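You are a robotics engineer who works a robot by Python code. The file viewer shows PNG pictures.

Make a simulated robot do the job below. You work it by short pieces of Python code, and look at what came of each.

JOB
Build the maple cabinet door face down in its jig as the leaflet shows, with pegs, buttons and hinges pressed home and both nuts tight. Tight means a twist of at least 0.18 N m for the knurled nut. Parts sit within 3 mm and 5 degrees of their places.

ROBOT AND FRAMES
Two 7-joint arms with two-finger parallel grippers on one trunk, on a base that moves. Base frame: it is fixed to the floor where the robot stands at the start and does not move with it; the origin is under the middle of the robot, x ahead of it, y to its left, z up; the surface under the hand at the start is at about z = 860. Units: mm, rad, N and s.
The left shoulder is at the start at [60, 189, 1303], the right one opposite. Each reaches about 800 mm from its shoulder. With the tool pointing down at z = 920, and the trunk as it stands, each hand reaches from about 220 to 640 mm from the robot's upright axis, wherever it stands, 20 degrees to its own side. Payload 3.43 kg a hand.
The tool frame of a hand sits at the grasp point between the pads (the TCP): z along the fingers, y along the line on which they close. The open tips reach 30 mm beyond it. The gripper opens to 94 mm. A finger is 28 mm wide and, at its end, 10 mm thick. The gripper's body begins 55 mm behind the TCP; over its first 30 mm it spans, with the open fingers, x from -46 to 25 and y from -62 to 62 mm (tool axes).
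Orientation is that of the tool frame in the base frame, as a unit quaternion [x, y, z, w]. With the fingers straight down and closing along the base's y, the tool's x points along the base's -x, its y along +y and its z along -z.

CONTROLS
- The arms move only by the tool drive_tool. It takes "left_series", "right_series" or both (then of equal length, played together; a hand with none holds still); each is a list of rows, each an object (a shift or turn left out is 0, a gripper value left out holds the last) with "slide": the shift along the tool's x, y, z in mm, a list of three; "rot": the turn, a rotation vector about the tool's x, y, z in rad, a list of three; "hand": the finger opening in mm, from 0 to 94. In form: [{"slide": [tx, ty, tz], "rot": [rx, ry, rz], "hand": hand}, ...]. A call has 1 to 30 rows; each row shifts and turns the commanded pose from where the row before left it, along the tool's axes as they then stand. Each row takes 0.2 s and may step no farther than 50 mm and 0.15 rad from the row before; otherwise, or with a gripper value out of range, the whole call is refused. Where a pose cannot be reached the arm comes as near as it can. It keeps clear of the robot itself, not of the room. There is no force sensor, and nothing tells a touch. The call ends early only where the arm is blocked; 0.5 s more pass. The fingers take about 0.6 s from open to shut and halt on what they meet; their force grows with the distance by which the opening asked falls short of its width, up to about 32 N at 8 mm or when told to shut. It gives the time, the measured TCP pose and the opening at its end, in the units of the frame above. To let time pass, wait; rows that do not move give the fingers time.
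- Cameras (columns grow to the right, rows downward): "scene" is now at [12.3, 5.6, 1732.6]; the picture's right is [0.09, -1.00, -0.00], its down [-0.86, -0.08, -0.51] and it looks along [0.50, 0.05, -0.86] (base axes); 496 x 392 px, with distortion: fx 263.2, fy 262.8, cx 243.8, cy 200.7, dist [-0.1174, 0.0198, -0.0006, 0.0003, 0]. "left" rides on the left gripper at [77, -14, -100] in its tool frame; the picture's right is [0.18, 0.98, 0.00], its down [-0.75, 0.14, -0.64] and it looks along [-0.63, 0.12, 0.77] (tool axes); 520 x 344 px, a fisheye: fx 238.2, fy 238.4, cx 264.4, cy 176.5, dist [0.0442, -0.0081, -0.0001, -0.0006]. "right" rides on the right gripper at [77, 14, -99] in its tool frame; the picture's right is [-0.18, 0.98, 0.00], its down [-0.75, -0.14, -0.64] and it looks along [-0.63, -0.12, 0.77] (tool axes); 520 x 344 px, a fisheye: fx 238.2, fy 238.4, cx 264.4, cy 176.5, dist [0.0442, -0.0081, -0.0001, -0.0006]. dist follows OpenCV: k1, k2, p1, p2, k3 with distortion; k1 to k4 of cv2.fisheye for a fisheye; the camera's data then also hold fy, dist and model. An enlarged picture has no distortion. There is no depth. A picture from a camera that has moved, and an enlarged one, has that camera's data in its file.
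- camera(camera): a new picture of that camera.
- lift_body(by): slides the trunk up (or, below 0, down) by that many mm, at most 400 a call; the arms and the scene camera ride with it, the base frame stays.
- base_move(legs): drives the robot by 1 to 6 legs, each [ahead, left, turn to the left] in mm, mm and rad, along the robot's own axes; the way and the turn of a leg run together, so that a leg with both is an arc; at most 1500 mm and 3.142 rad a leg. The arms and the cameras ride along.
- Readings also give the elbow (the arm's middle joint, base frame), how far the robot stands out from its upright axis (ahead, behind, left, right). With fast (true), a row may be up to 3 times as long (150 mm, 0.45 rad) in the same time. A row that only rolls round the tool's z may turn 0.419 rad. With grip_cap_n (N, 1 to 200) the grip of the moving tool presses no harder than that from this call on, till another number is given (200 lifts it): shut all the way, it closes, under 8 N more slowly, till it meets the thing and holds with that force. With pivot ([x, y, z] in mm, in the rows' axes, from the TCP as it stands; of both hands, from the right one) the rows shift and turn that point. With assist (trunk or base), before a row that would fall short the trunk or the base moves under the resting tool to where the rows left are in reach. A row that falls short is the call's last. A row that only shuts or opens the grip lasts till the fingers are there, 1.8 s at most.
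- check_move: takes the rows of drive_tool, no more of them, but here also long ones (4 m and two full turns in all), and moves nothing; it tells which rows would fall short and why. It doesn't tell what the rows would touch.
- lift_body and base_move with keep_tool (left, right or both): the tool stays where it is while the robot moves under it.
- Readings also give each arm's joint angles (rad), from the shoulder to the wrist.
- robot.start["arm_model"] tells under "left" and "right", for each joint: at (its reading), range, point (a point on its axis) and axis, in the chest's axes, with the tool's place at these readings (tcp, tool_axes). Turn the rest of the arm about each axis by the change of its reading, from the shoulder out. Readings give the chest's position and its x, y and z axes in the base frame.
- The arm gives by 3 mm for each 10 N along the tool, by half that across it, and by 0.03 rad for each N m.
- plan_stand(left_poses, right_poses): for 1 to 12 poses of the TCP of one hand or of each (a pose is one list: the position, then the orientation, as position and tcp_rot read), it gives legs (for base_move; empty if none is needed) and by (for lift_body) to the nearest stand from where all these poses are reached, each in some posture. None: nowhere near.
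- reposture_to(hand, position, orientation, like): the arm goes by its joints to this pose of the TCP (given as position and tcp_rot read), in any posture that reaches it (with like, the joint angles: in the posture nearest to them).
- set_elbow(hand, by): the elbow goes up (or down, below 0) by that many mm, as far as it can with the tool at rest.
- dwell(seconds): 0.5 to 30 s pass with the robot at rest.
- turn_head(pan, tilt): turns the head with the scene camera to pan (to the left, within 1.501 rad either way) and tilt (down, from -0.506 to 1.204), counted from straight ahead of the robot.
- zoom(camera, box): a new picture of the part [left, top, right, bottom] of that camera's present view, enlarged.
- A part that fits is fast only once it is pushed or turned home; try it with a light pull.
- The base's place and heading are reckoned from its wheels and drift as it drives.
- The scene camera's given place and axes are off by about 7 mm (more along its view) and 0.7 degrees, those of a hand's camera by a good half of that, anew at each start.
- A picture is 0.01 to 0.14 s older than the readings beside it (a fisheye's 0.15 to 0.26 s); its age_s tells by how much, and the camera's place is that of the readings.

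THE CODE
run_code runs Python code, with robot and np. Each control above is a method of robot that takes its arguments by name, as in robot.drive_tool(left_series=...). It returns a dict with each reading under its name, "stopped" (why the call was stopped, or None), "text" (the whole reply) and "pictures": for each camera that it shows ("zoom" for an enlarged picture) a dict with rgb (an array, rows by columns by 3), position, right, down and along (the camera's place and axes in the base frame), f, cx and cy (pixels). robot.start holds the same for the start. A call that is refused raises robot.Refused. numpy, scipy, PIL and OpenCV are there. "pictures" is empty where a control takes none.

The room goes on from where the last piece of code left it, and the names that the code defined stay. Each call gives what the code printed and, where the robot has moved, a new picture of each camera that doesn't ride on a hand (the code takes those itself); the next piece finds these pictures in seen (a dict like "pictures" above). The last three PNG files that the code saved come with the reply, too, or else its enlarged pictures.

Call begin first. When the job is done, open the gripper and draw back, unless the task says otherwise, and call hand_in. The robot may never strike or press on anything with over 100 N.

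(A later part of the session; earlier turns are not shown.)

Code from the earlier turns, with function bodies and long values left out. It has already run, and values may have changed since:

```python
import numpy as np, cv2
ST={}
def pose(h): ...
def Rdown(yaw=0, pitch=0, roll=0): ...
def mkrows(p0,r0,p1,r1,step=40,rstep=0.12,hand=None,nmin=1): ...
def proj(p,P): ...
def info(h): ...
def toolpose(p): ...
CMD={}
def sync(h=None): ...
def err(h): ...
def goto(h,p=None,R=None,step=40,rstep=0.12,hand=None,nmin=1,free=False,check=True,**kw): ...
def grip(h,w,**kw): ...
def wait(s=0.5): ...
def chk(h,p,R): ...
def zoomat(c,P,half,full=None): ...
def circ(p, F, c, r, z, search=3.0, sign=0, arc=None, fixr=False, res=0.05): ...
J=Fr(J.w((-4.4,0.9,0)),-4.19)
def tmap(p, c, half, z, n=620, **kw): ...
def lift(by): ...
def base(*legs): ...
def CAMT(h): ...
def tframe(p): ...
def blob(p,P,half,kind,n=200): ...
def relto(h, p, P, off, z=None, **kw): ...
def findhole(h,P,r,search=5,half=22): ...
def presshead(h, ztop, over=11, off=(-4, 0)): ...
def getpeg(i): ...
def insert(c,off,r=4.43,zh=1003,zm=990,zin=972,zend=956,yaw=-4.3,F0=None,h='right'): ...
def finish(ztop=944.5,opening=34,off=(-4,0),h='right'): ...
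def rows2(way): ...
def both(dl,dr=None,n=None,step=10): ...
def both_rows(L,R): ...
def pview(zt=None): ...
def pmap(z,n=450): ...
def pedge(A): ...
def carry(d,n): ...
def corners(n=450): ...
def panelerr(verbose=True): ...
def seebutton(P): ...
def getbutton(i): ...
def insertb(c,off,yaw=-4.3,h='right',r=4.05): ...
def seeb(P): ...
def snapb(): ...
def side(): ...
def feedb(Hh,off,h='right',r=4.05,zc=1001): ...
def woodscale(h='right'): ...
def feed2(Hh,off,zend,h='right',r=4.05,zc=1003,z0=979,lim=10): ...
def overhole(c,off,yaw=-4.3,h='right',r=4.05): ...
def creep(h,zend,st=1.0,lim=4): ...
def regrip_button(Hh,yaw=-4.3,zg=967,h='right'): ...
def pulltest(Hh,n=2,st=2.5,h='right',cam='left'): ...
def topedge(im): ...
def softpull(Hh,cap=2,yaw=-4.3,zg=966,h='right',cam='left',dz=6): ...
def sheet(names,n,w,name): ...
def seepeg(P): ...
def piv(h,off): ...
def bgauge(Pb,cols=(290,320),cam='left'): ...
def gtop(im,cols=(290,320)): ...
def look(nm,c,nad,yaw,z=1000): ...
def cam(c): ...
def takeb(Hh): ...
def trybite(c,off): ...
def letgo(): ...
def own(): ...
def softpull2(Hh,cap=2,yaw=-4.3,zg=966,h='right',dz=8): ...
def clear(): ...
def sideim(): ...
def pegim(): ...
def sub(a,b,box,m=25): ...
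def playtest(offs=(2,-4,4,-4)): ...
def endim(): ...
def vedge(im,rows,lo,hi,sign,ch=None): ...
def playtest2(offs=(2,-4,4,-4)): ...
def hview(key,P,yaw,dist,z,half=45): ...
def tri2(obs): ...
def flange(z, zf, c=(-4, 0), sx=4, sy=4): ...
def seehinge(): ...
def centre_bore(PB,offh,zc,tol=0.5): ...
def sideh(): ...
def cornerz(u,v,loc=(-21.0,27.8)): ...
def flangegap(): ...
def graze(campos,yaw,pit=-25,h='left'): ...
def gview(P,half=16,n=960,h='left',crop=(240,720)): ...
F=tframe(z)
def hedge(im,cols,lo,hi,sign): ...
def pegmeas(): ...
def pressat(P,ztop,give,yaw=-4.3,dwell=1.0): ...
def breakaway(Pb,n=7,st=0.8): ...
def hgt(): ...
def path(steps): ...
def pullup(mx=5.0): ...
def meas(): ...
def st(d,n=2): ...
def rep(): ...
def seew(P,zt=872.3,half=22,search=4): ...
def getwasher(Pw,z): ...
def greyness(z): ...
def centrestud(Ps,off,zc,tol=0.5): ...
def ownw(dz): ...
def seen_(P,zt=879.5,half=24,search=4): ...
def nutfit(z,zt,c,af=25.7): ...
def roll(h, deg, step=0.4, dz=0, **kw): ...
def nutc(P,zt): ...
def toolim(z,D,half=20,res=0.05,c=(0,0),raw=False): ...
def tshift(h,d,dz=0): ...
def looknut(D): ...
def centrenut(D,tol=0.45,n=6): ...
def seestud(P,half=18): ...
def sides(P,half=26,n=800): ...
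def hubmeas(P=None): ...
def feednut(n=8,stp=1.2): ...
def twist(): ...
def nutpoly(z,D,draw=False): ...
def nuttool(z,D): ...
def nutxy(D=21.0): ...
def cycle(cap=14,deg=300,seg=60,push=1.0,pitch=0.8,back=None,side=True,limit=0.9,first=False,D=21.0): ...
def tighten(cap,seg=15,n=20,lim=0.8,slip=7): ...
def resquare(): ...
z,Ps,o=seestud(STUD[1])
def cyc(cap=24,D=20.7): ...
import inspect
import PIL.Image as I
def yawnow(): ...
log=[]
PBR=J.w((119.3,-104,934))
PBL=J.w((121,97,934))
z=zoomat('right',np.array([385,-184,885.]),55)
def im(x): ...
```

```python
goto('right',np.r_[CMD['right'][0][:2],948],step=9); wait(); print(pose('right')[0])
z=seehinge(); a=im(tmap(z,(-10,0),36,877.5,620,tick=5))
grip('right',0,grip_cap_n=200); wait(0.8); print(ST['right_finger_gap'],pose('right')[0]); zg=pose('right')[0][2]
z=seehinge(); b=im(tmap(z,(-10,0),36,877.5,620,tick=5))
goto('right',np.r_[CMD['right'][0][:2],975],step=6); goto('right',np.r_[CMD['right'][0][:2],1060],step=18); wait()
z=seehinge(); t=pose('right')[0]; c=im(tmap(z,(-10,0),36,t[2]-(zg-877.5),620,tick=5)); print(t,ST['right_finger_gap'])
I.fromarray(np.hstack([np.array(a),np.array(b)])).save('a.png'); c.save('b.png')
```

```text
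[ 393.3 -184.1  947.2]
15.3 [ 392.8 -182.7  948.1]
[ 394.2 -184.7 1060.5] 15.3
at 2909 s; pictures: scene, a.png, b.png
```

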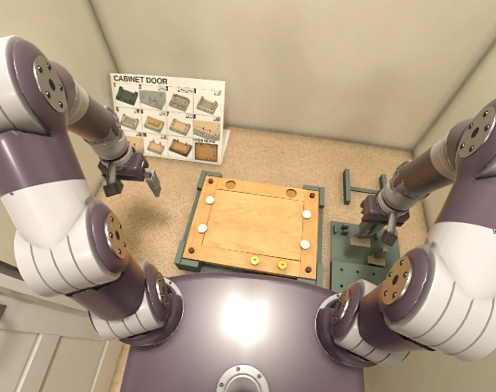

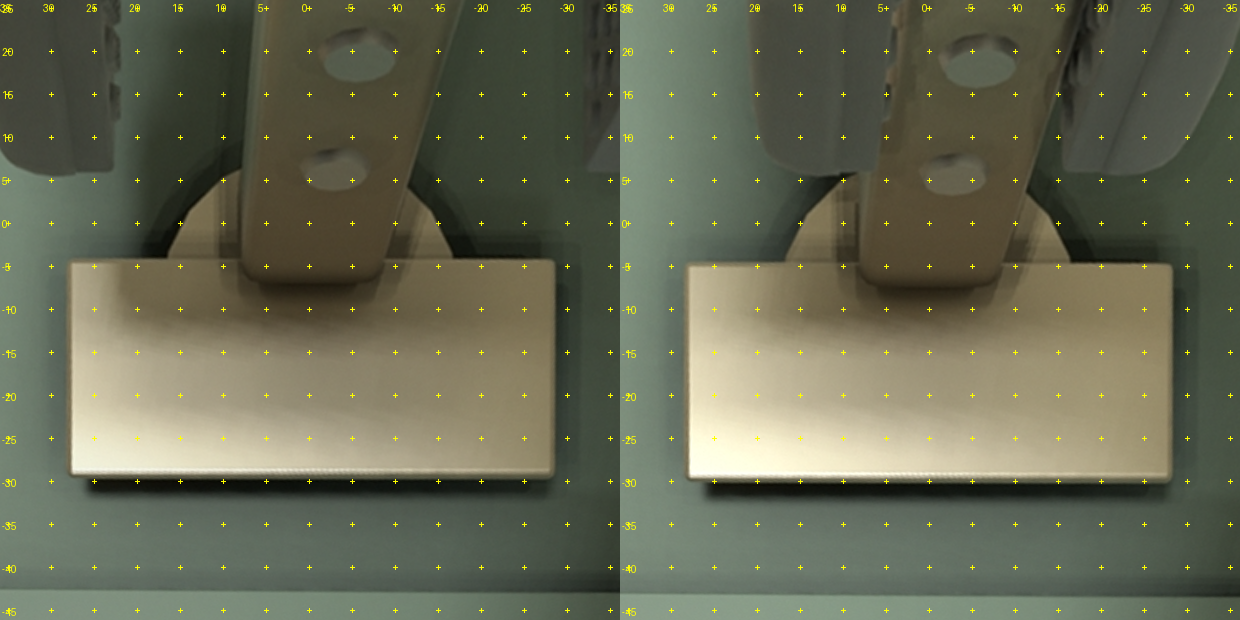

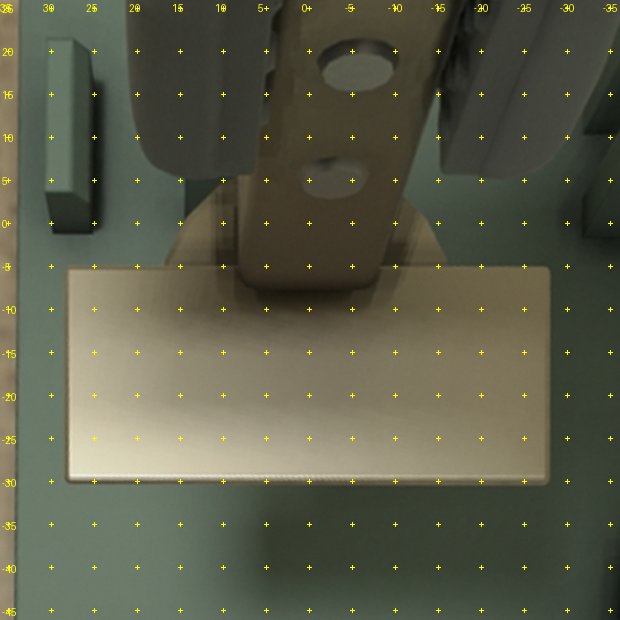

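```python
offh=(-8.7,0.1); DZF=70.3
goto('right',[PBL[0]+22,PBL[1],1075],Rdown(-4.6),step=30,free=True); wait(); info('right')
z=zoomat('right',PBL+[-15,0,0],70); F=tframe(z); print(F.l(PBL))
o=circ(z,F,F.l(PBL)[:2],17.6,934,search=6,sign=1,fixr=True,arc=(90,270)); print(o)
im(tmap(z,(-35,0),65,934,800,tick=10,marks=[(o[0],o[1],17.6)])).save('a.png')
```

```text
Traceback (most recent call last):
  File "code262", line 2, in <module>
    goto('right',[PBL[0]+22,PBL[1],1075],Rdown(-4.6),step=30,free=True); wait(); info('right')
    ~~~~^^^^^^^^^^^^^^^^^^^^^^^^^^^^^^^^^^^^^^^^^^^^^^^^^^^^^^^^^^^^^^^
RuntimeError: right hand would fall short: row 11 (row 11: joint 6 at its end (1 is at the shoulder); short by 16.0 mm and 0.0 rad; the last pose is in reach with the trunk moved by 50.0 mm; with assist the robot looks for a place from which the rows are in reach)
at 2909 s; pictures: scene
```

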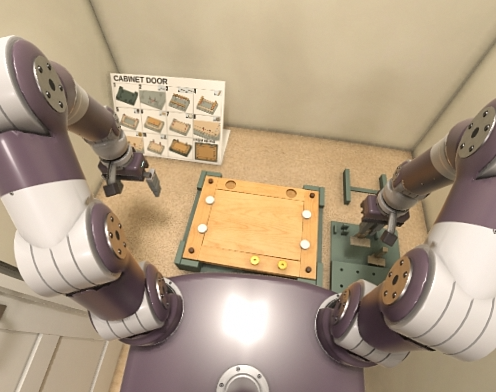

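```python
lift(40); base((20,50,0)); info('right')
goto('right',[PBL[0]+18,PBL[1],1075],Rdown(-4.6),step=30,free=True); wait(); info('right')
z=zoomat('right',PBL+[-15,0,0],70); F=tframe(z); print(F.l(PBL))
o=circ(z,F,F.l(PBL)[:2],17.6,934,search=6,sign=1,fixr=True,arc=(90,270)); print(o)
im(tmap(z,(-35,0),65,934,800,tick=10,marks=[(o[0],o[1],17.6)] if o is not None else ())).save('a.png')
```

```text
chest [81.5, 111.3, 1275.2] None
base [106.3, 163.7, -0.018] None
   q [0.393, 0.033, 0.641, 2.037, 0.003, 0.431, -0.33] elbow [280.8, -77.5, 1538.2] chest [102.0, 161.9, 1274.8] out [402.0, 253.0, 373.0, 344.0]
   q [-0.497, 0.721, 0.363, 1.229, -0.002, 0.827, 0.572] elbow [392.1, 95.3, 1435.3] chest [102.9, 163.1, 1275.9] out [541.0, 253.0, 374.0, 276.0]
[-20.42  -1.82 934.  ]
[-18.85  -3.48  17.6    0.09   0.96]
at 2916 s; pictures: scene, a.png
```

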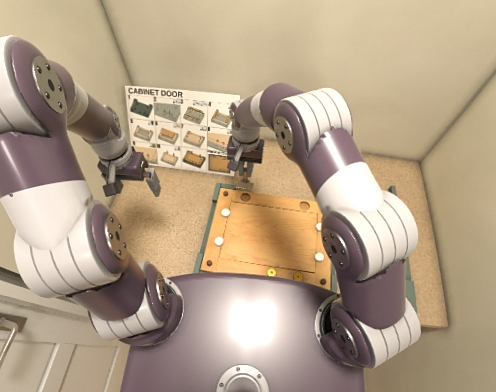

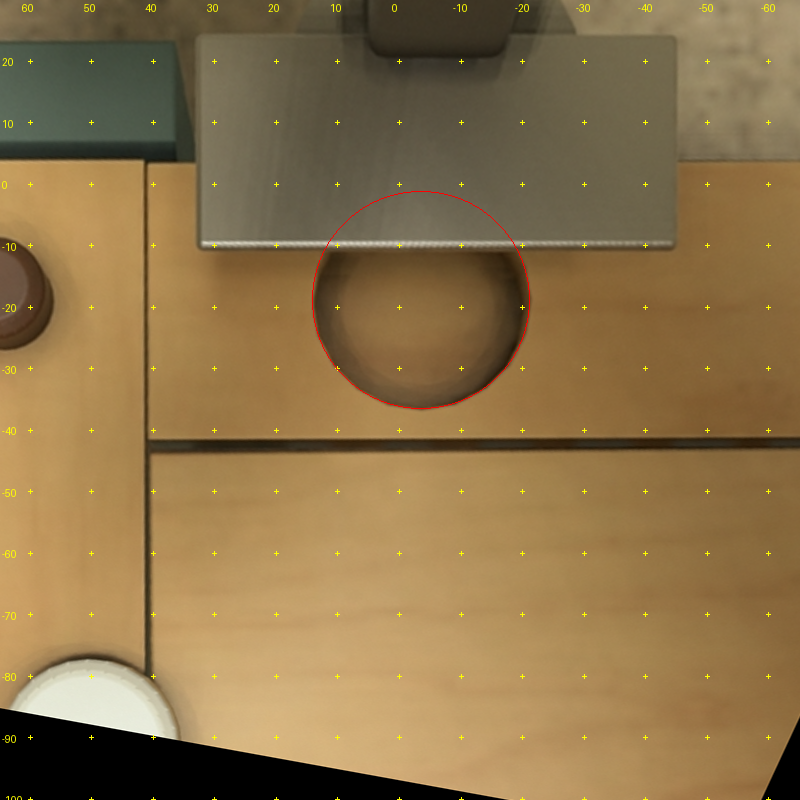

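```python
PBL=F.w((o[0],o[1],934)); print(PBL)
relto('right',z,PBL,offh); wait()
PBL,m=centre_bore(PBL,offh,1042); im(m).save('a.png'); print(PBL,pose('right')[0],err('right'))
```

```text
[571.15 198.14 934.  ]
  bore [-7.88  0.85 17.6   0.06  0.96]
  bore [-8.7   0.56 17.6   0.08  1.  ]
[570.19 198.36 934.  ] [ 578.8  198.1 1043.7] (array([0.48, 0.4 , 1.7 ]), array([-0.11,  0.16, -0.41]))
at 2921 s; pictures: scene, a.png
```

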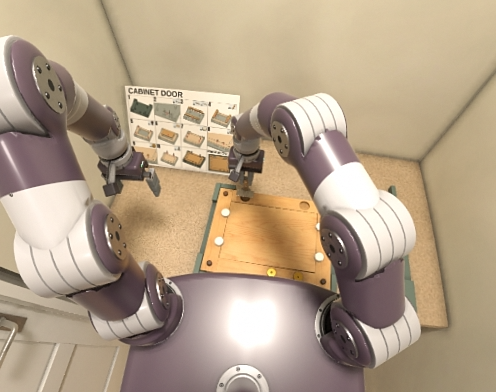

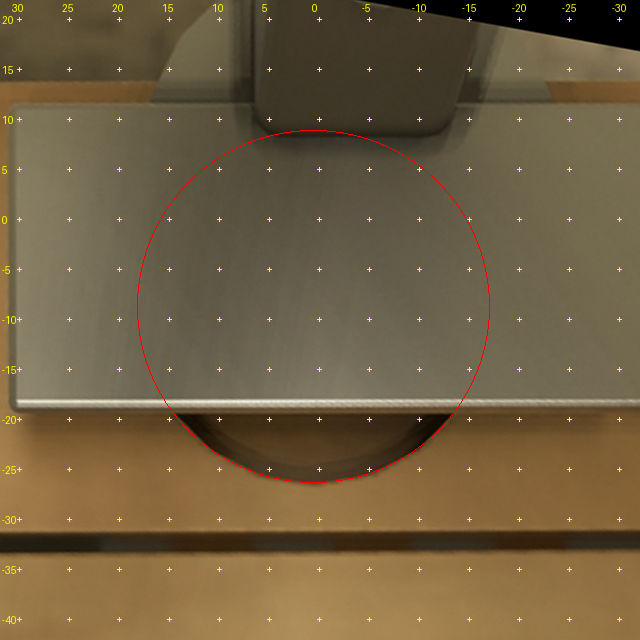

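```python
goto('right',np.r_[CMD['right'][0][:2],1020],step=6); wait(); print(pose('right')[0],err('right'))
log=creep('right',1003,st=1.5,lim=5)
z=seehinge(); t=pose('right')[0]; print(t,err('right'))
im(tmap(z,(-12,0),36,934,720,tick=5)).save('a.png'); I.fromarray(z['rgb']).save('b.png')
```

```text
[ 578.3  198.2 1023.1] (array([-0.02,  0.5 ,  3.1 ]), array([-0.11,  0.16, -0.41]))
[(1021.5, 3.0), (1019.4, 2.4), (1016.9, 1.4), (1014.7, 0.7), (1015.0, 2.5), (1011.7, 0.7), (1011.4, 1.9), (1009.7, 1.7), (1009.5, 3.0), (1007.1, 2.1), (1005.7, 2.2), (1004.8, 1.8)]
[ 578.1  198.  1004.8] (array([-0.22,  0.3 ,  1.8 ]), array([-0.11,  0.04, -0.3 ]))
at 2936 s; pictures: scene, a.png, b.png
```

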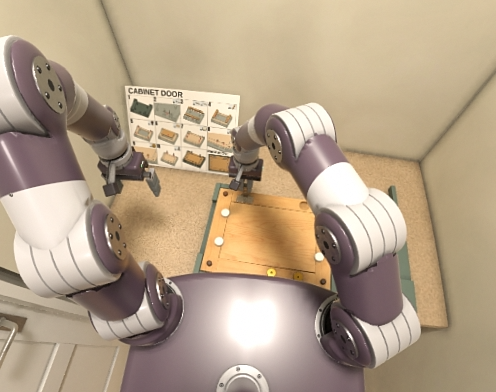

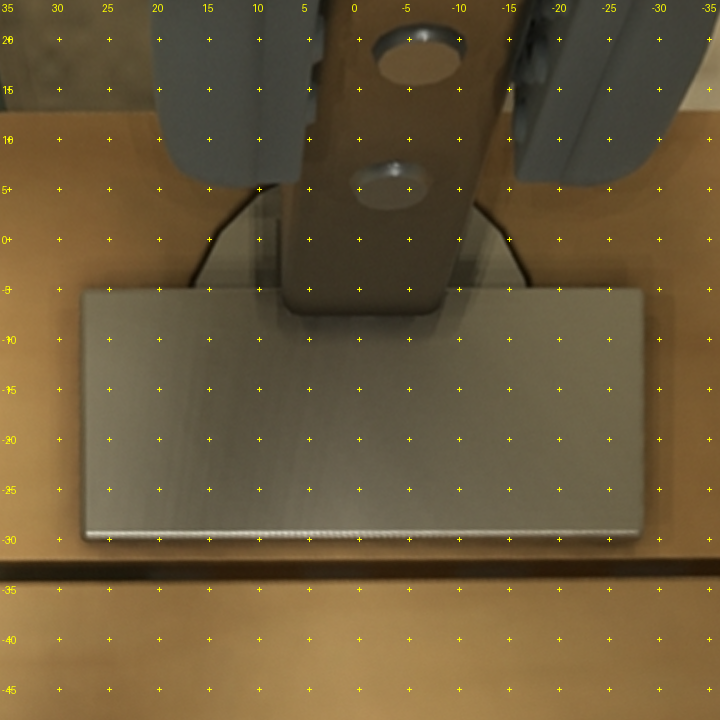

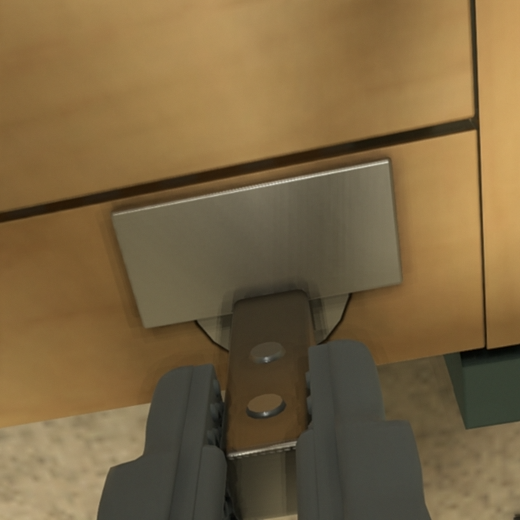

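```python
ims=[]
log=creep('right',992,st=1.5,lim=8.5)
z=seehinge(); t=pose('right')[0]; print(t,err('right'),ST['right_finger_gap'])
im(tmap(z,(-12,0),36,934,720,tick=5)).save('a.png'); I.fromarray(z['rgb']).save('b.png')
```

```text
[(1004.8, 3.3), (1004.8, 4.8), (1004.8, 6.3), (1004.8, 7.8), (1004.8, 9.3)]
[ 578.2  198.  1004.8] (array([-0.12,  0.3 ,  9.3 ]), array([ 0.01,  0.15, -0.3 ])) 15.2
at 2941 s; pictures: scene, a.png, b.png
```

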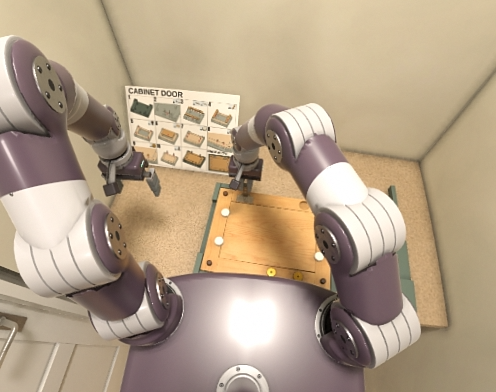

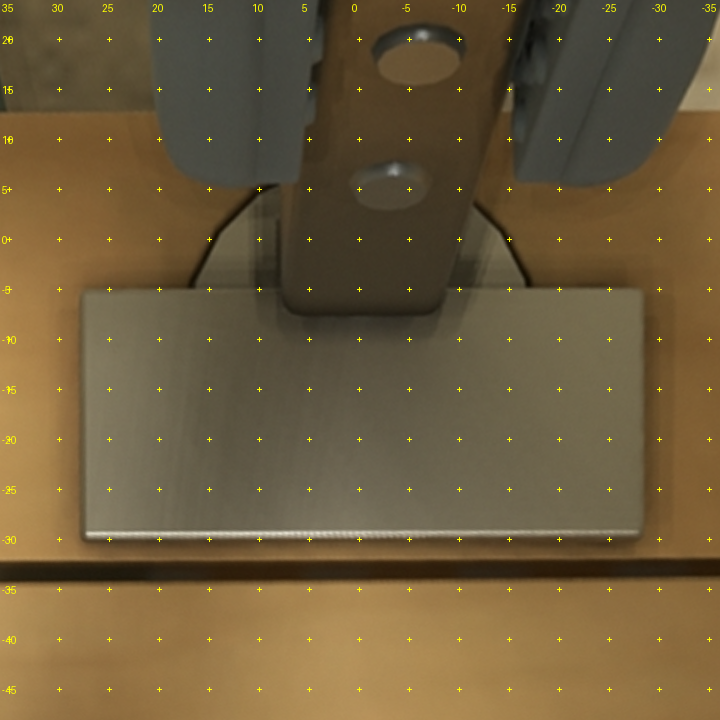

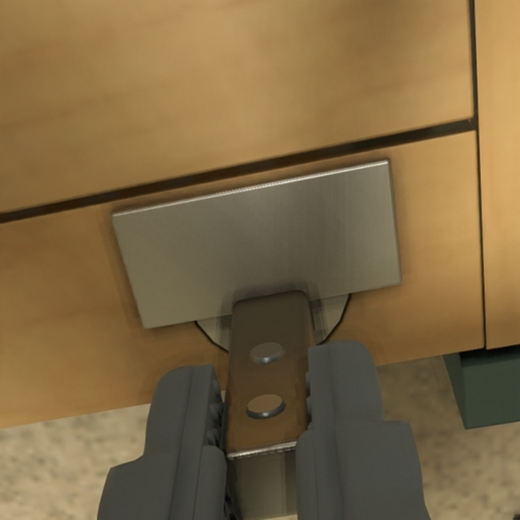

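```python
def hv():
    z=seehinge(); return np.array(im(tmap(z,(-14,0),34,pose('right')[0][2]-70.5,480,tick=10)))
ims=[]; log=[]
st(7.5); ims.append(hv()); log.append((float(CMD['right'][0][2]),float(pose('right')[0][2])))
for k in range(5):
    st(1.5); log.append((round(float(CMD['right'][0][2]),1),float(pose('right')[0][2])))
    if k>=2: ims.append(hv())
    if pose('right')[0][2]>1007.5: break
ims.append(hv())
print(log)
I.fromarray(np.hstack([ims[0],ims[-1]])).save('a.png')
```

```text
[(1003.0, 1004.8), (1004.5, 1004.8), (1006.0, 1006.6), (1007.5, 1007.5), (1009.0, 1008.9)]
at 2947 s; pictures: scene, a.png
```

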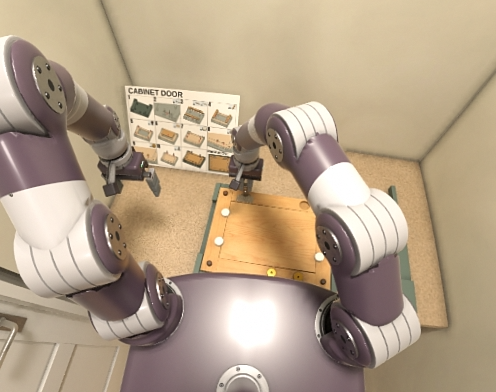

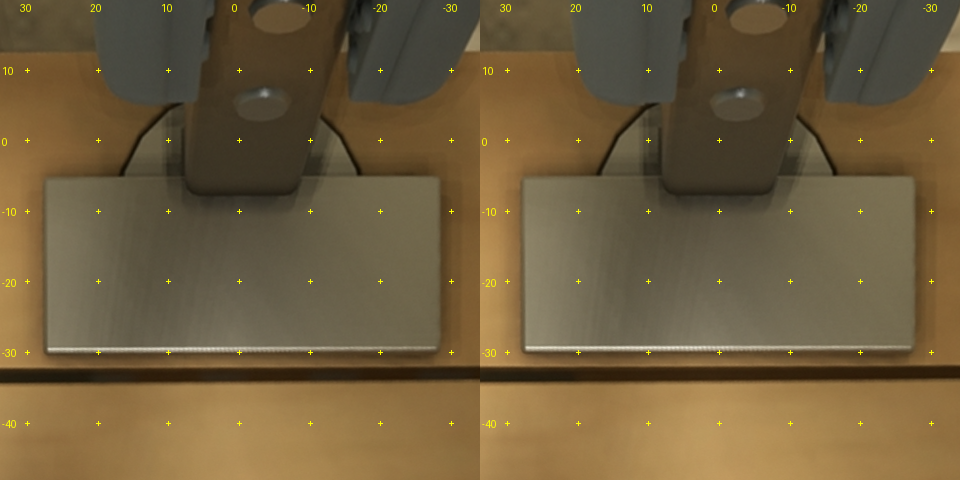

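```python
def wide():
    t,R=pose('right'); return zoomat('right',t+R.apply([5,25,70]),60)
zu=wide(); print(pose('right')[0])
st(-3); st(-3); st(-2); print(CMD['right'][0],pose('right')[0])
zd=wide()
a=np.array(im(tmap(zu,(-5,25),50,toolpose(zu)[0][2]-70.5,640,tick=10))); b=np.array(im(tmap(zd,(-5,25),50,toolpose(zd)[0][2]-70.5,640,tick=10)))
I.fromarray(np.hstack([a,b])).save('a.png')
I.fromarray(np.clip(128+3*(a.astype(int)-b.astype(int)),0,255).astype(np.uint8)).save('b.png')
```

```text
[ 578.7  198.4 1008.9]
[ 578.32  197.7  1001.  ] [ 580.4  198.5 1005.8]
at 2950 s; pictures: scene, a.png, b.png
```

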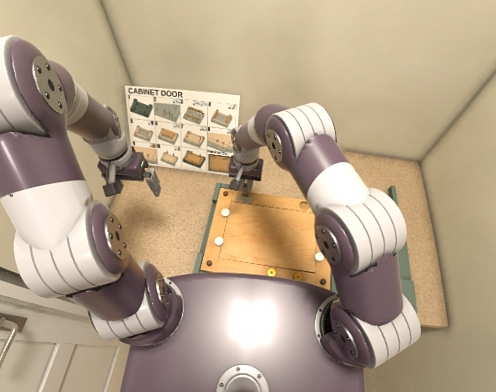

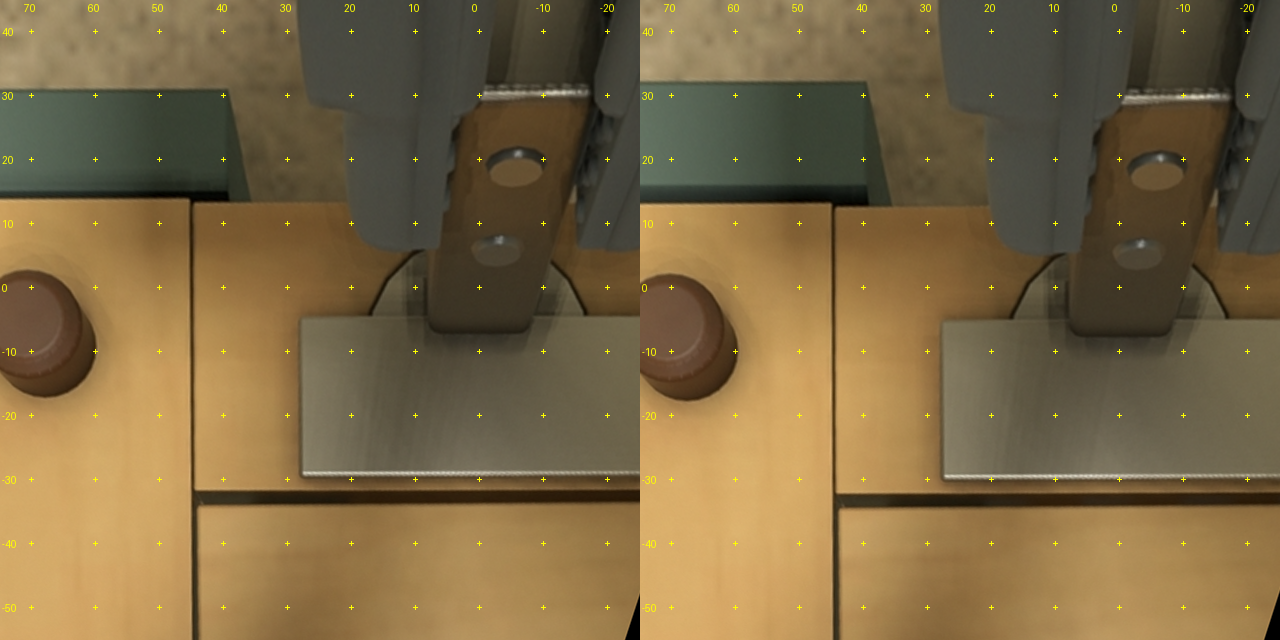

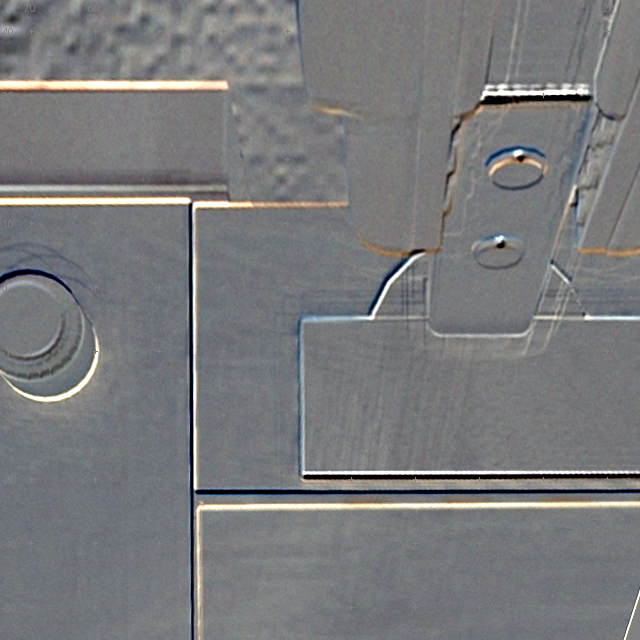

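```python
st(2)
def angs():
    z=seehinge(); F=tframe(z); zz=toolpose(z)[0][2]-70.5
    m=np.array(im(tmap(z,(-20,0),36,zz,720,tick=100))).astype(float).mean(2)
    # near flange highlight (max) and groove (min) rows at two column ranges
    out=[]
    for cols in [(120,200),(520,600)]:
        pr=m[:,cols[0]:cols[1]].mean(1); i=430+np.argmax(pr[430:475]); j=470+np.argmin(pr[470:530]); out.append((i,j))
    return out,z
a0,z0=angs(); roll('right',2.5); wait(); a1,z1=angs(); tw=twist(); roll('right',-2.5); wait(); a2,z2=angs(); print(a0,a1,a2,tw,twist(),pose('right')[0])
I.fromarray(np.hstack([np.array(im(tmap(z,(-20,0),36,toolpose(z)[0][2]-70.5,480,tick=10))) for z in (z0,z1,z2)])).save('a.png')
```

```text
[(np.int64(453), np.int64(489)), (np.int64(452), np.int64(495))] [(np.int64(455), np.int64(496)), (np.int64(452), np.int64(483))] [(np.int64(455), np.int64(487)), (np.int64(453), np.int64(494))] -0.32 -0.19 [ 580.3  198.7 1006.1]
at 2953 s; pictures: scene, a.png
```

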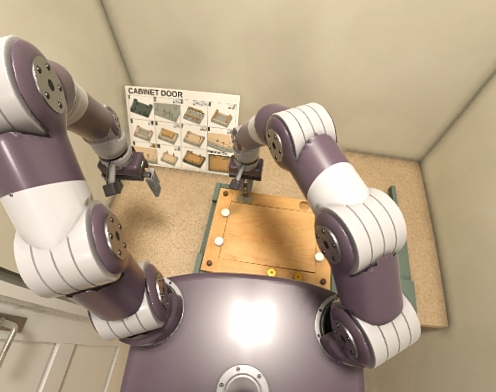

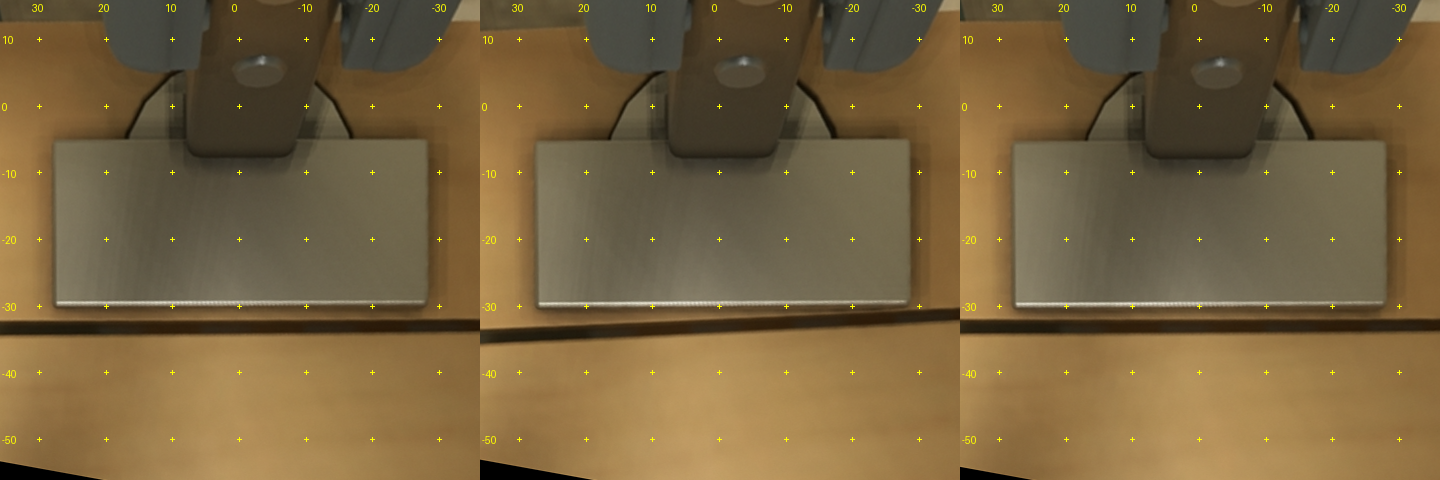

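```python
PH=J.w((105,110,934)); 
for yaw,cl in [(-50,(-130,355)),(-60,(-60,385))]:
    cp=J.w((cl[0],cl[1],962)); R=Rdown(yaw,-25); p=cp-R.apply(CAMT('left')); print(cp,p,J.l(p),np.degrees(np.arctan2(*(PH-cp)[[1,0]])))
    p_,r_=CMD['left']; rows=mkrows(p_,r_,np.r_[p[:2],1000],R,step=40)+mkrows(np.r_[p[:2],1000],R,p,R,step=40)
    print(robot.check_move(left_series=rows[:30])['text'][:300])
print(CMD['left'][0])
```

```text
[338.24 475.57 962.  ] [426.94 392.71 903.18] [-35.49 278.84 903.18] -50.383489423982034
every row is in reach
[410.24 500.38 962.  ] [483.2  403.37 903.18] [ 19.85 293.59 903.18] -63.22624346792648
every row is in reach
[ 453.9  469.6 1153.8]
at 2953 s; pictures: scene
```

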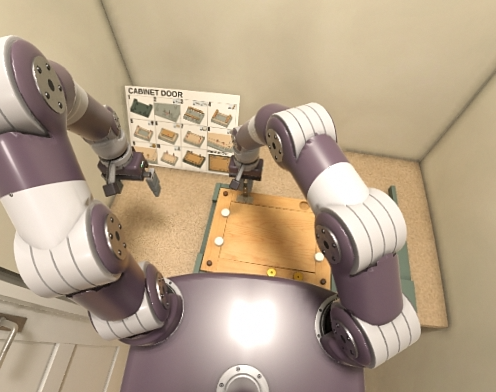

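```python
graze(J.w((-60,385,966)),-60)
V,g=gview(J.w((110,110,936)),half=36,n=1200,crop=(350,850)); I.fromarray(g).save('a.png')
V,g=gview(J.w((100,125,935)),half=16,n=960,crop=(280,680)); I.fromarray(g).save('b.png')
```

```text
tcp [483.2  403.37 907.18]
   q [0.447, 0.443, 1.333, 1.178, 1.278, 0.456, -2.719] elbow [360.0, 442.7, 1351.0] chest [102.8, 164.1, 1275.2] out [533.0, 253.0, 371.0, 276.0]
at 2958 s; pictures: scene, a.png, b.png
```

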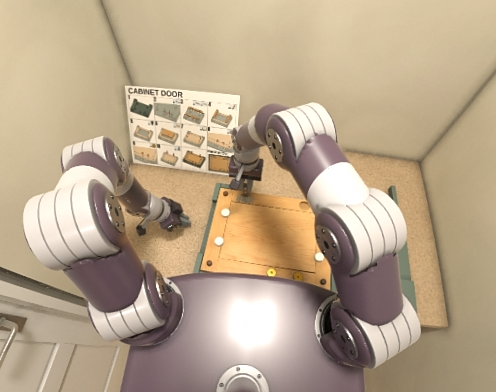

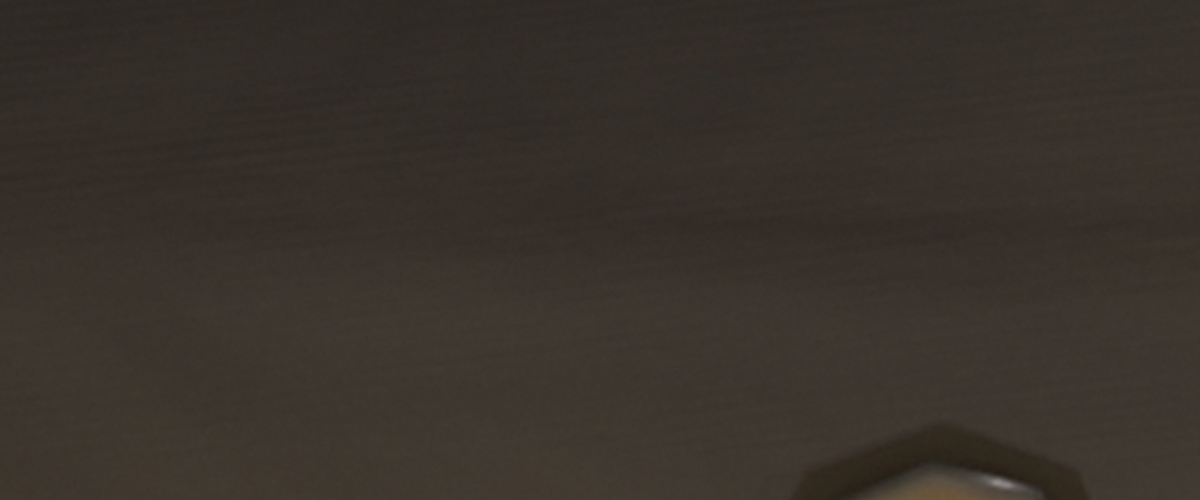

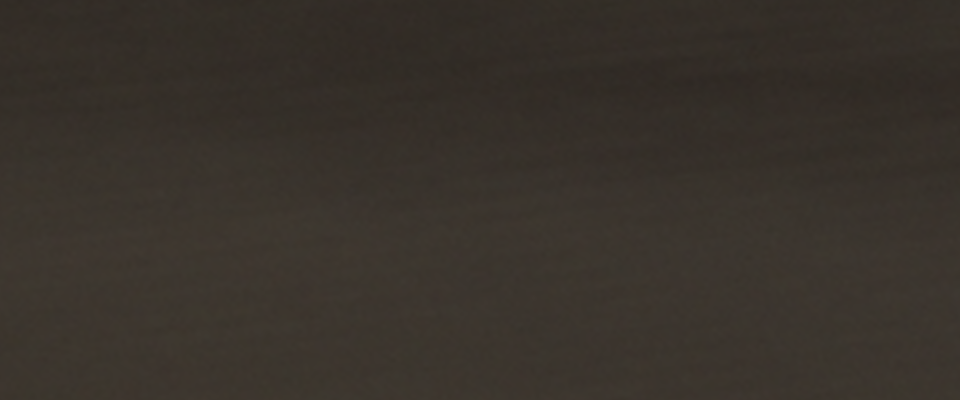

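```python
r=robot.camera(camera='left'); p=r['pictures']['left']; a=cv2.resize(p['rgb'],None,fx=2,fy=2,interpolation=cv2.INTER_CUBIC)
uv=proj(p,np.array([J.w((110,110,936))]))[0]*2; cv2.circle(a,(int(uv[0]),int(uv[1])),8,(255,0,0),2); I.fromarray(a).save('a.png')
```

```text
at 2958 s; pictures: a.png
```

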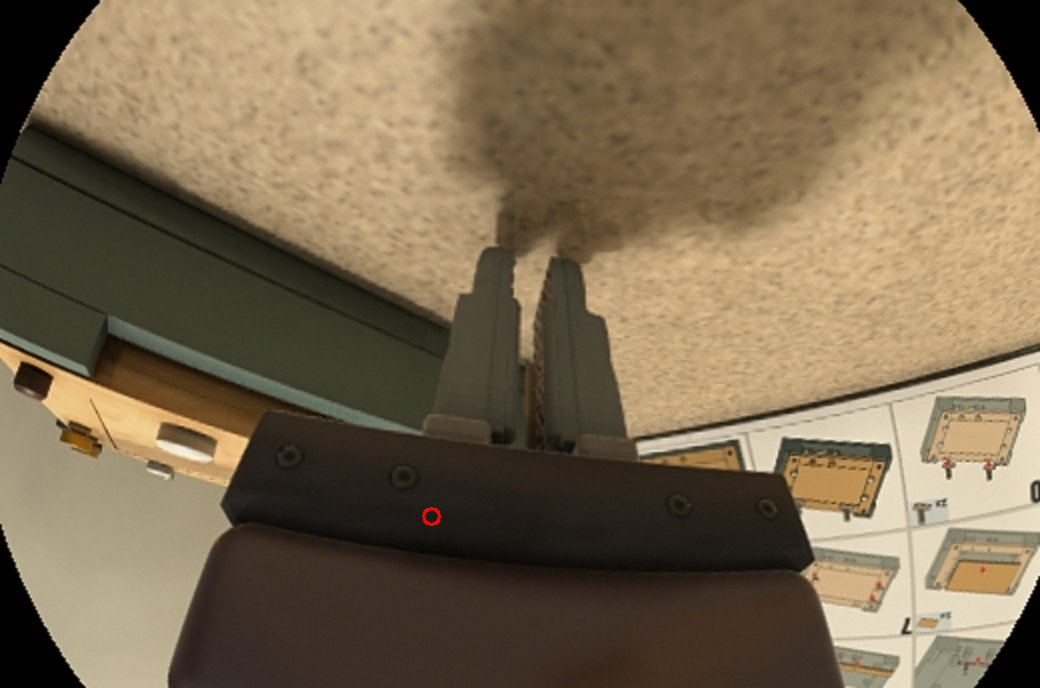

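```python
goto('left',np.r_[CMD['left'][0][:2],990],step=20,free=True)
graze(J.w((-10,322,966)),-20)
V,g=gview(J.w((110,110,936)),half=36,n=1200,crop=(350,850)); I.fromarray(g).save('a.png')
V,g=gview(J.w((105,125,935)),half=18,n=1080,crop=(320,760)); I.fromarray(g).save('b.png')
```

```text
tcp [573.75 406.48 907.18]
   q [0.265, 0.506, 1.401, 0.892, 1.676, 0.239, -2.239] elbow [372.4, 406.7, 1338.6] chest [102.9, 162.4, 1283.8] out [532.0, 253.0, 329.0, 277.0]
at 2964 s; pictures: scene, a.png, b.png
```

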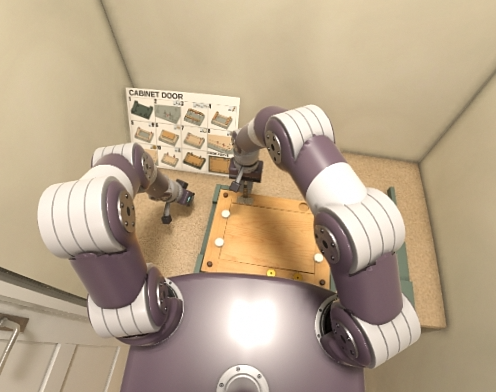

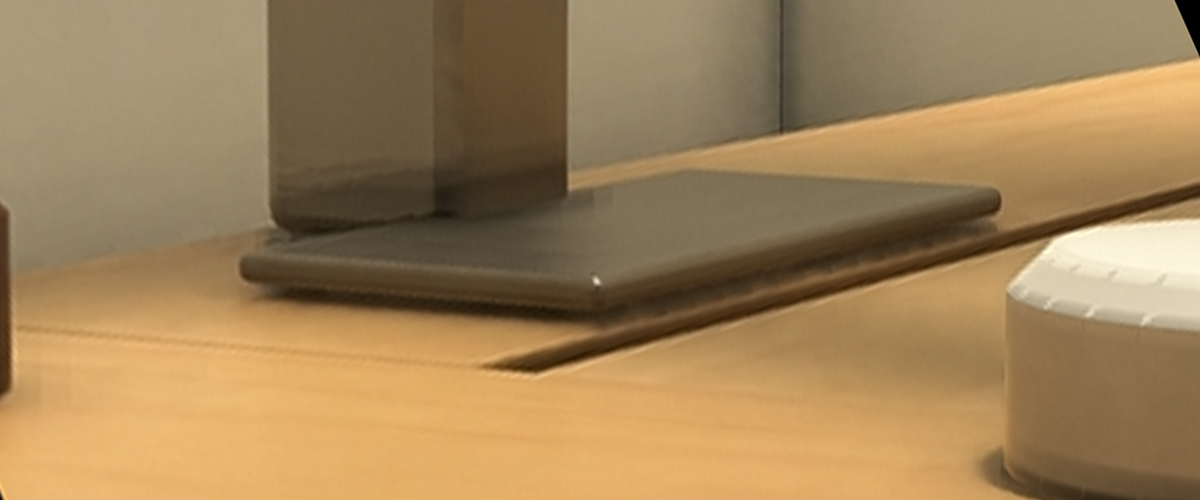

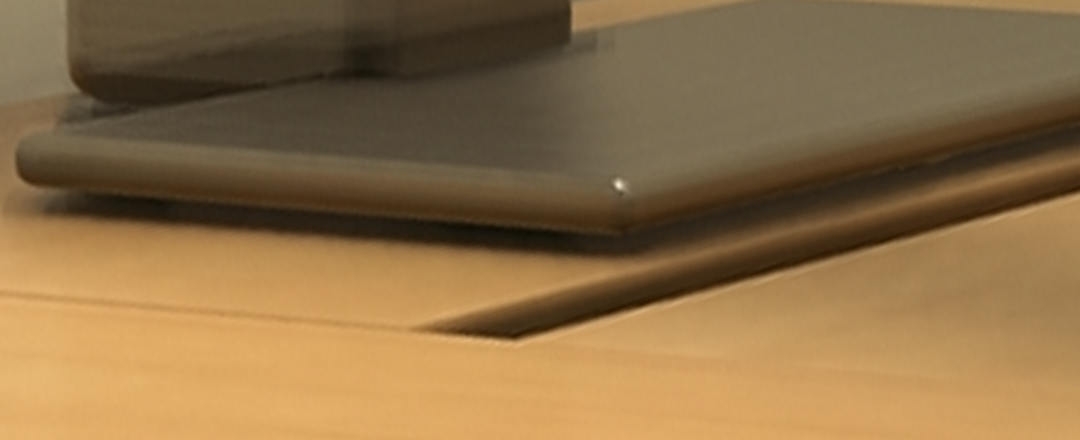

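```python
def gv(): 
    V,g=gview(J.w((105,125,935)),half=18,n=1080,crop=(400,700)); return g
print(CMD['right'][0],pose('right')[0])
ims=[gv()]; log=[]
for k in range(3):
    st(-3.5,3); log.append((float(pose('right')[0][2]),round(float(err('right')[0][2]),1))); ims.append(gv())
print(log)
I.fromarray(np.vstack(ims)).save('a.png')
```

```text
[ 578.32  197.7  1003.  ] [ 579.1  197.5 1005.6]
[(1004.8, 5.3), (1004.7, 8.7), (1004.5, 12.0)]
at 2968 s; pictures: scene, a.png
```

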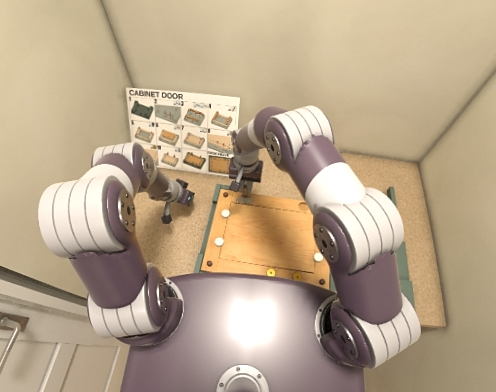

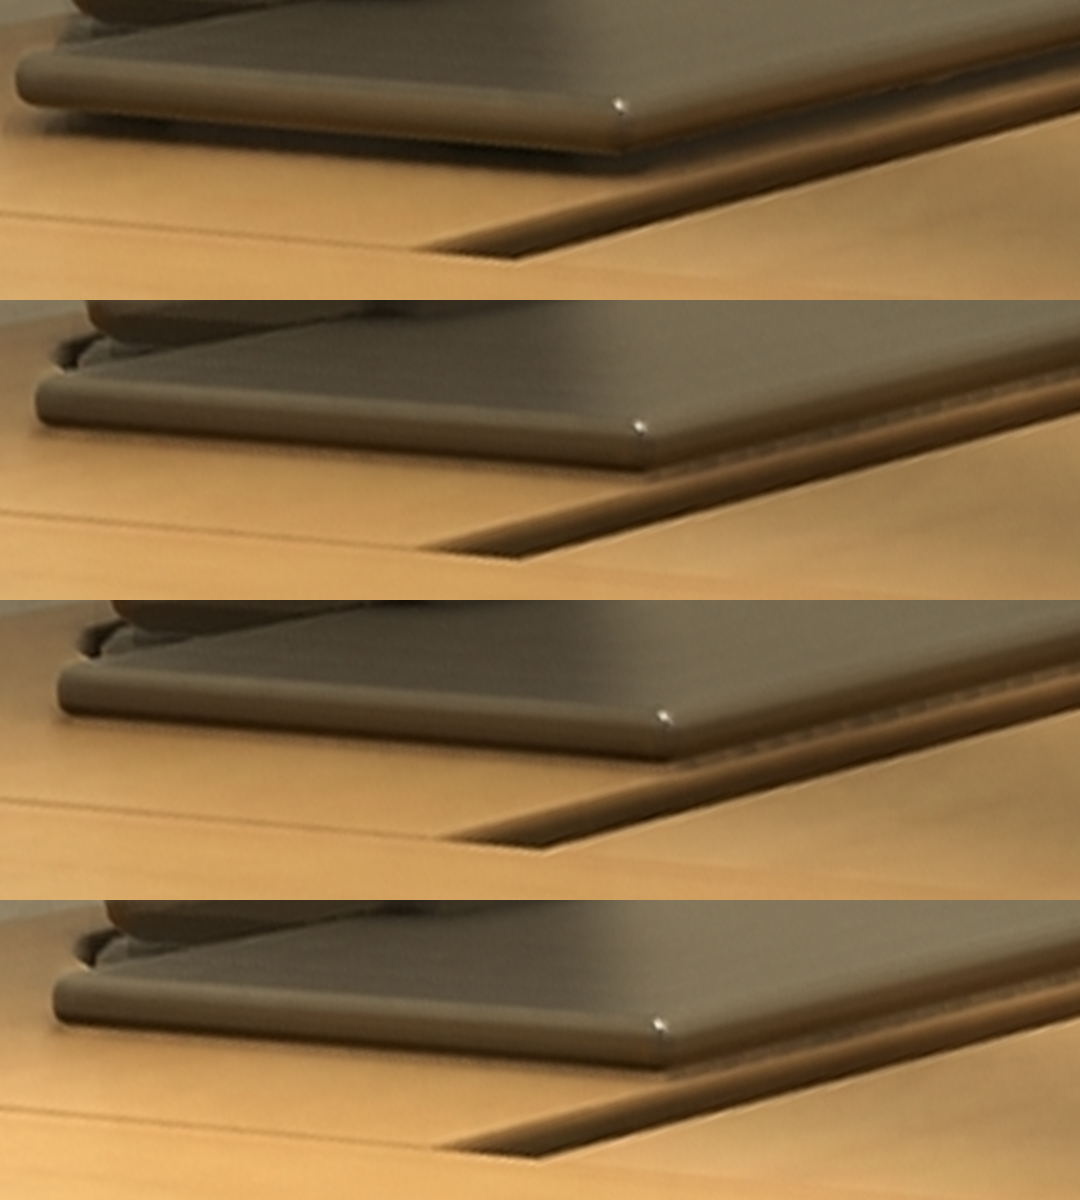

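```python
def gv(): 
    V,g=gview(J.w((105,125,935)),half=18,n=900,crop=(300,600)); return g
ims=[]; log=[]
for d in [8,3,1.5,1.5,1.5,1.5]:
    st(d,3); log.append((round(float(CMD['right'][0][2]),1),pose('right')[0].tolist())); ims.append(gv())
print(log)
I.fromarray(np.vstack([np.hstack(ims[i:i+2]) for i in (0,2,4)])).save('a.png')
```

```text
[(1000.5, [579.1, 198.2, 1004.7]), (1003.5, [578.8, 198.1, 1004.7]), (1005.0, [579.6, 198.8, 1006.8]), (1006.5, [577.2, 199.1, 1009.0]), (1008.0, [578.3, 197.8, 1008.6]), (1009.5, [580.0, 198.4, 1011.1])]
at 2976 s; pictures: scene, a.png
```

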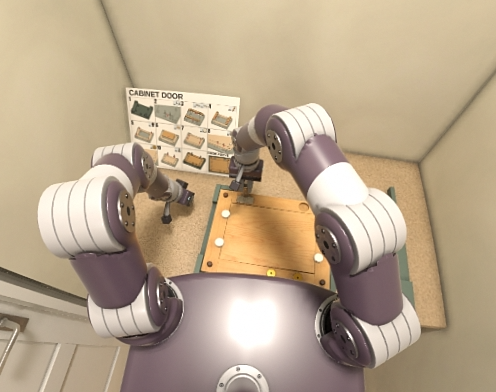

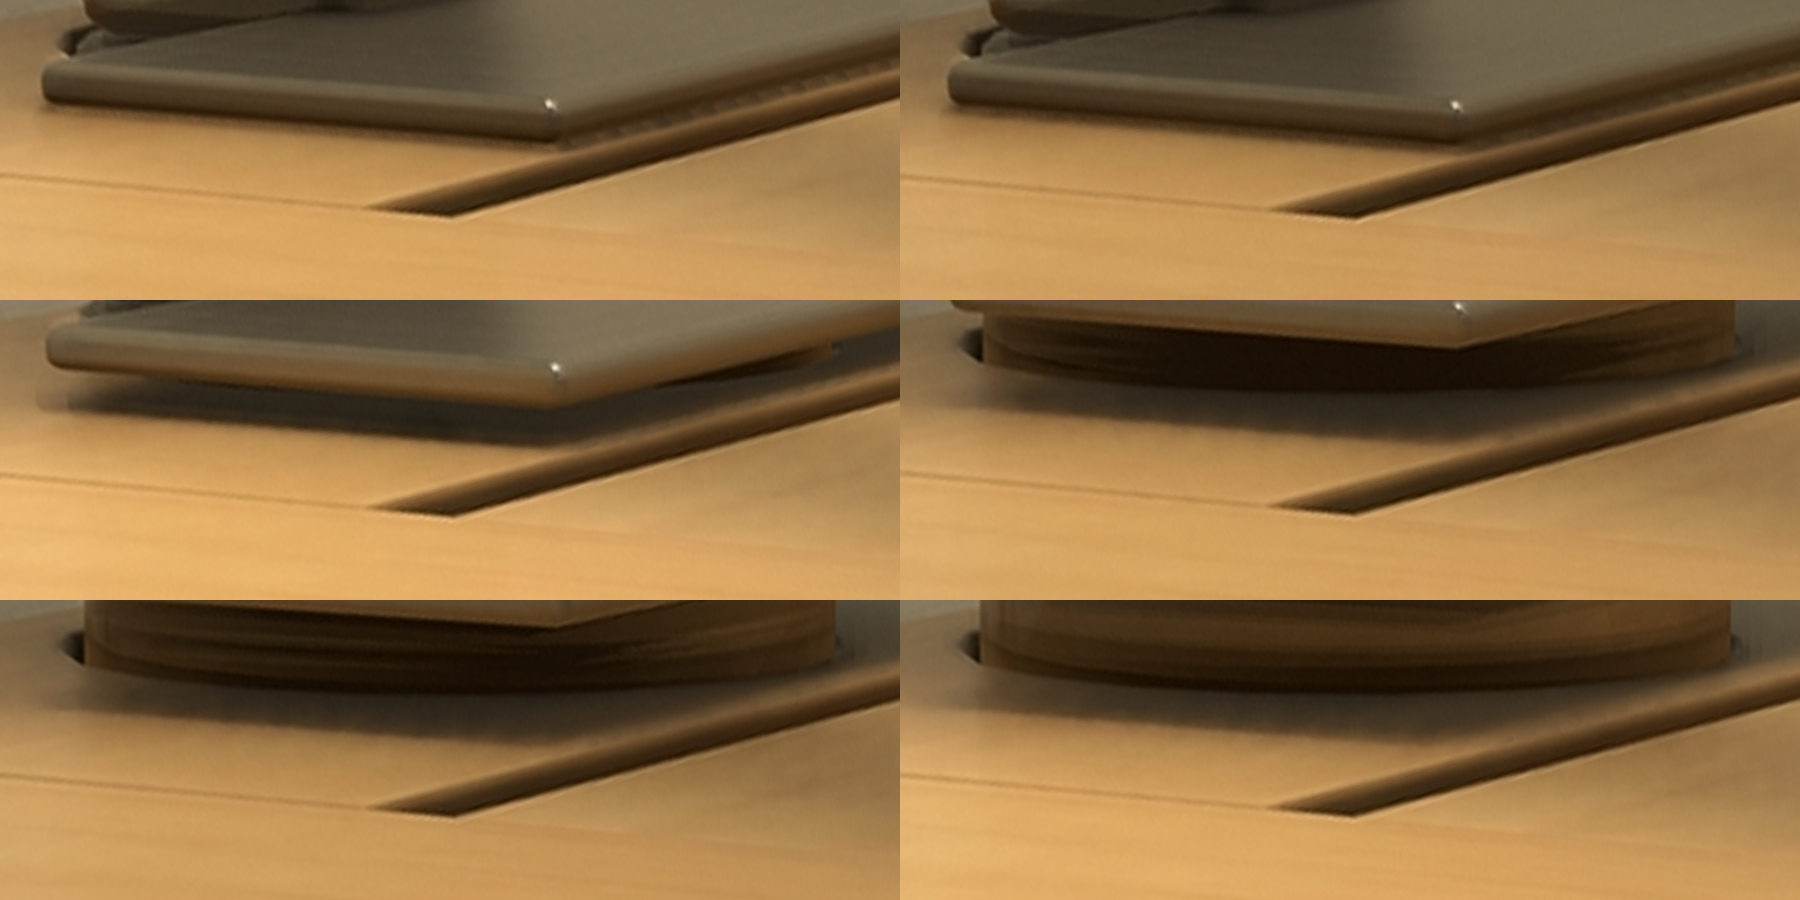

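```python
def gv(): 
    V,g=gview(J.w((112,115,936)),half=24,n=720,crop=(260,470)); return g
def tv():
    z=seehinge(); a=np.array(im(tmap(z,(2,0),22,toolpose(z)[0][2]-70.5-2,420,tick=100))); return a[105:315]
rows_=[]; log=[]
tshift('right',(0.5,0))
for d in [-2,-1.5,-1,-1,-1,-1,-3,-4]:
    st(d,3); log.append((round(float(CMD['right'][0][2]),1),pose('right')[0].tolist())); rows_.append(np.hstack([gv(),tv()]))
print(log)
I.fromarray(np.vstack(rows_)).save('a.png')
```

```text
[(1007.5, [580.4, 197.7, 1009.2]), (1006.0, [580.3, 199.0, 1008.6]), (1005.0, [579.8, 198.5, 1006.9]), (1004.0, [580.1, 199.8, 1006.3]), (1003.0, [579.5, 199.2, 1005.7]), (1002.0, [578.4, 198.0, 1004.8]), (999.0, [578.7, 197.9, 1004.7]), (995.0, [578.7, 197.9, 1004.7])]
at 2987 s; pictures: scene, a.png
```

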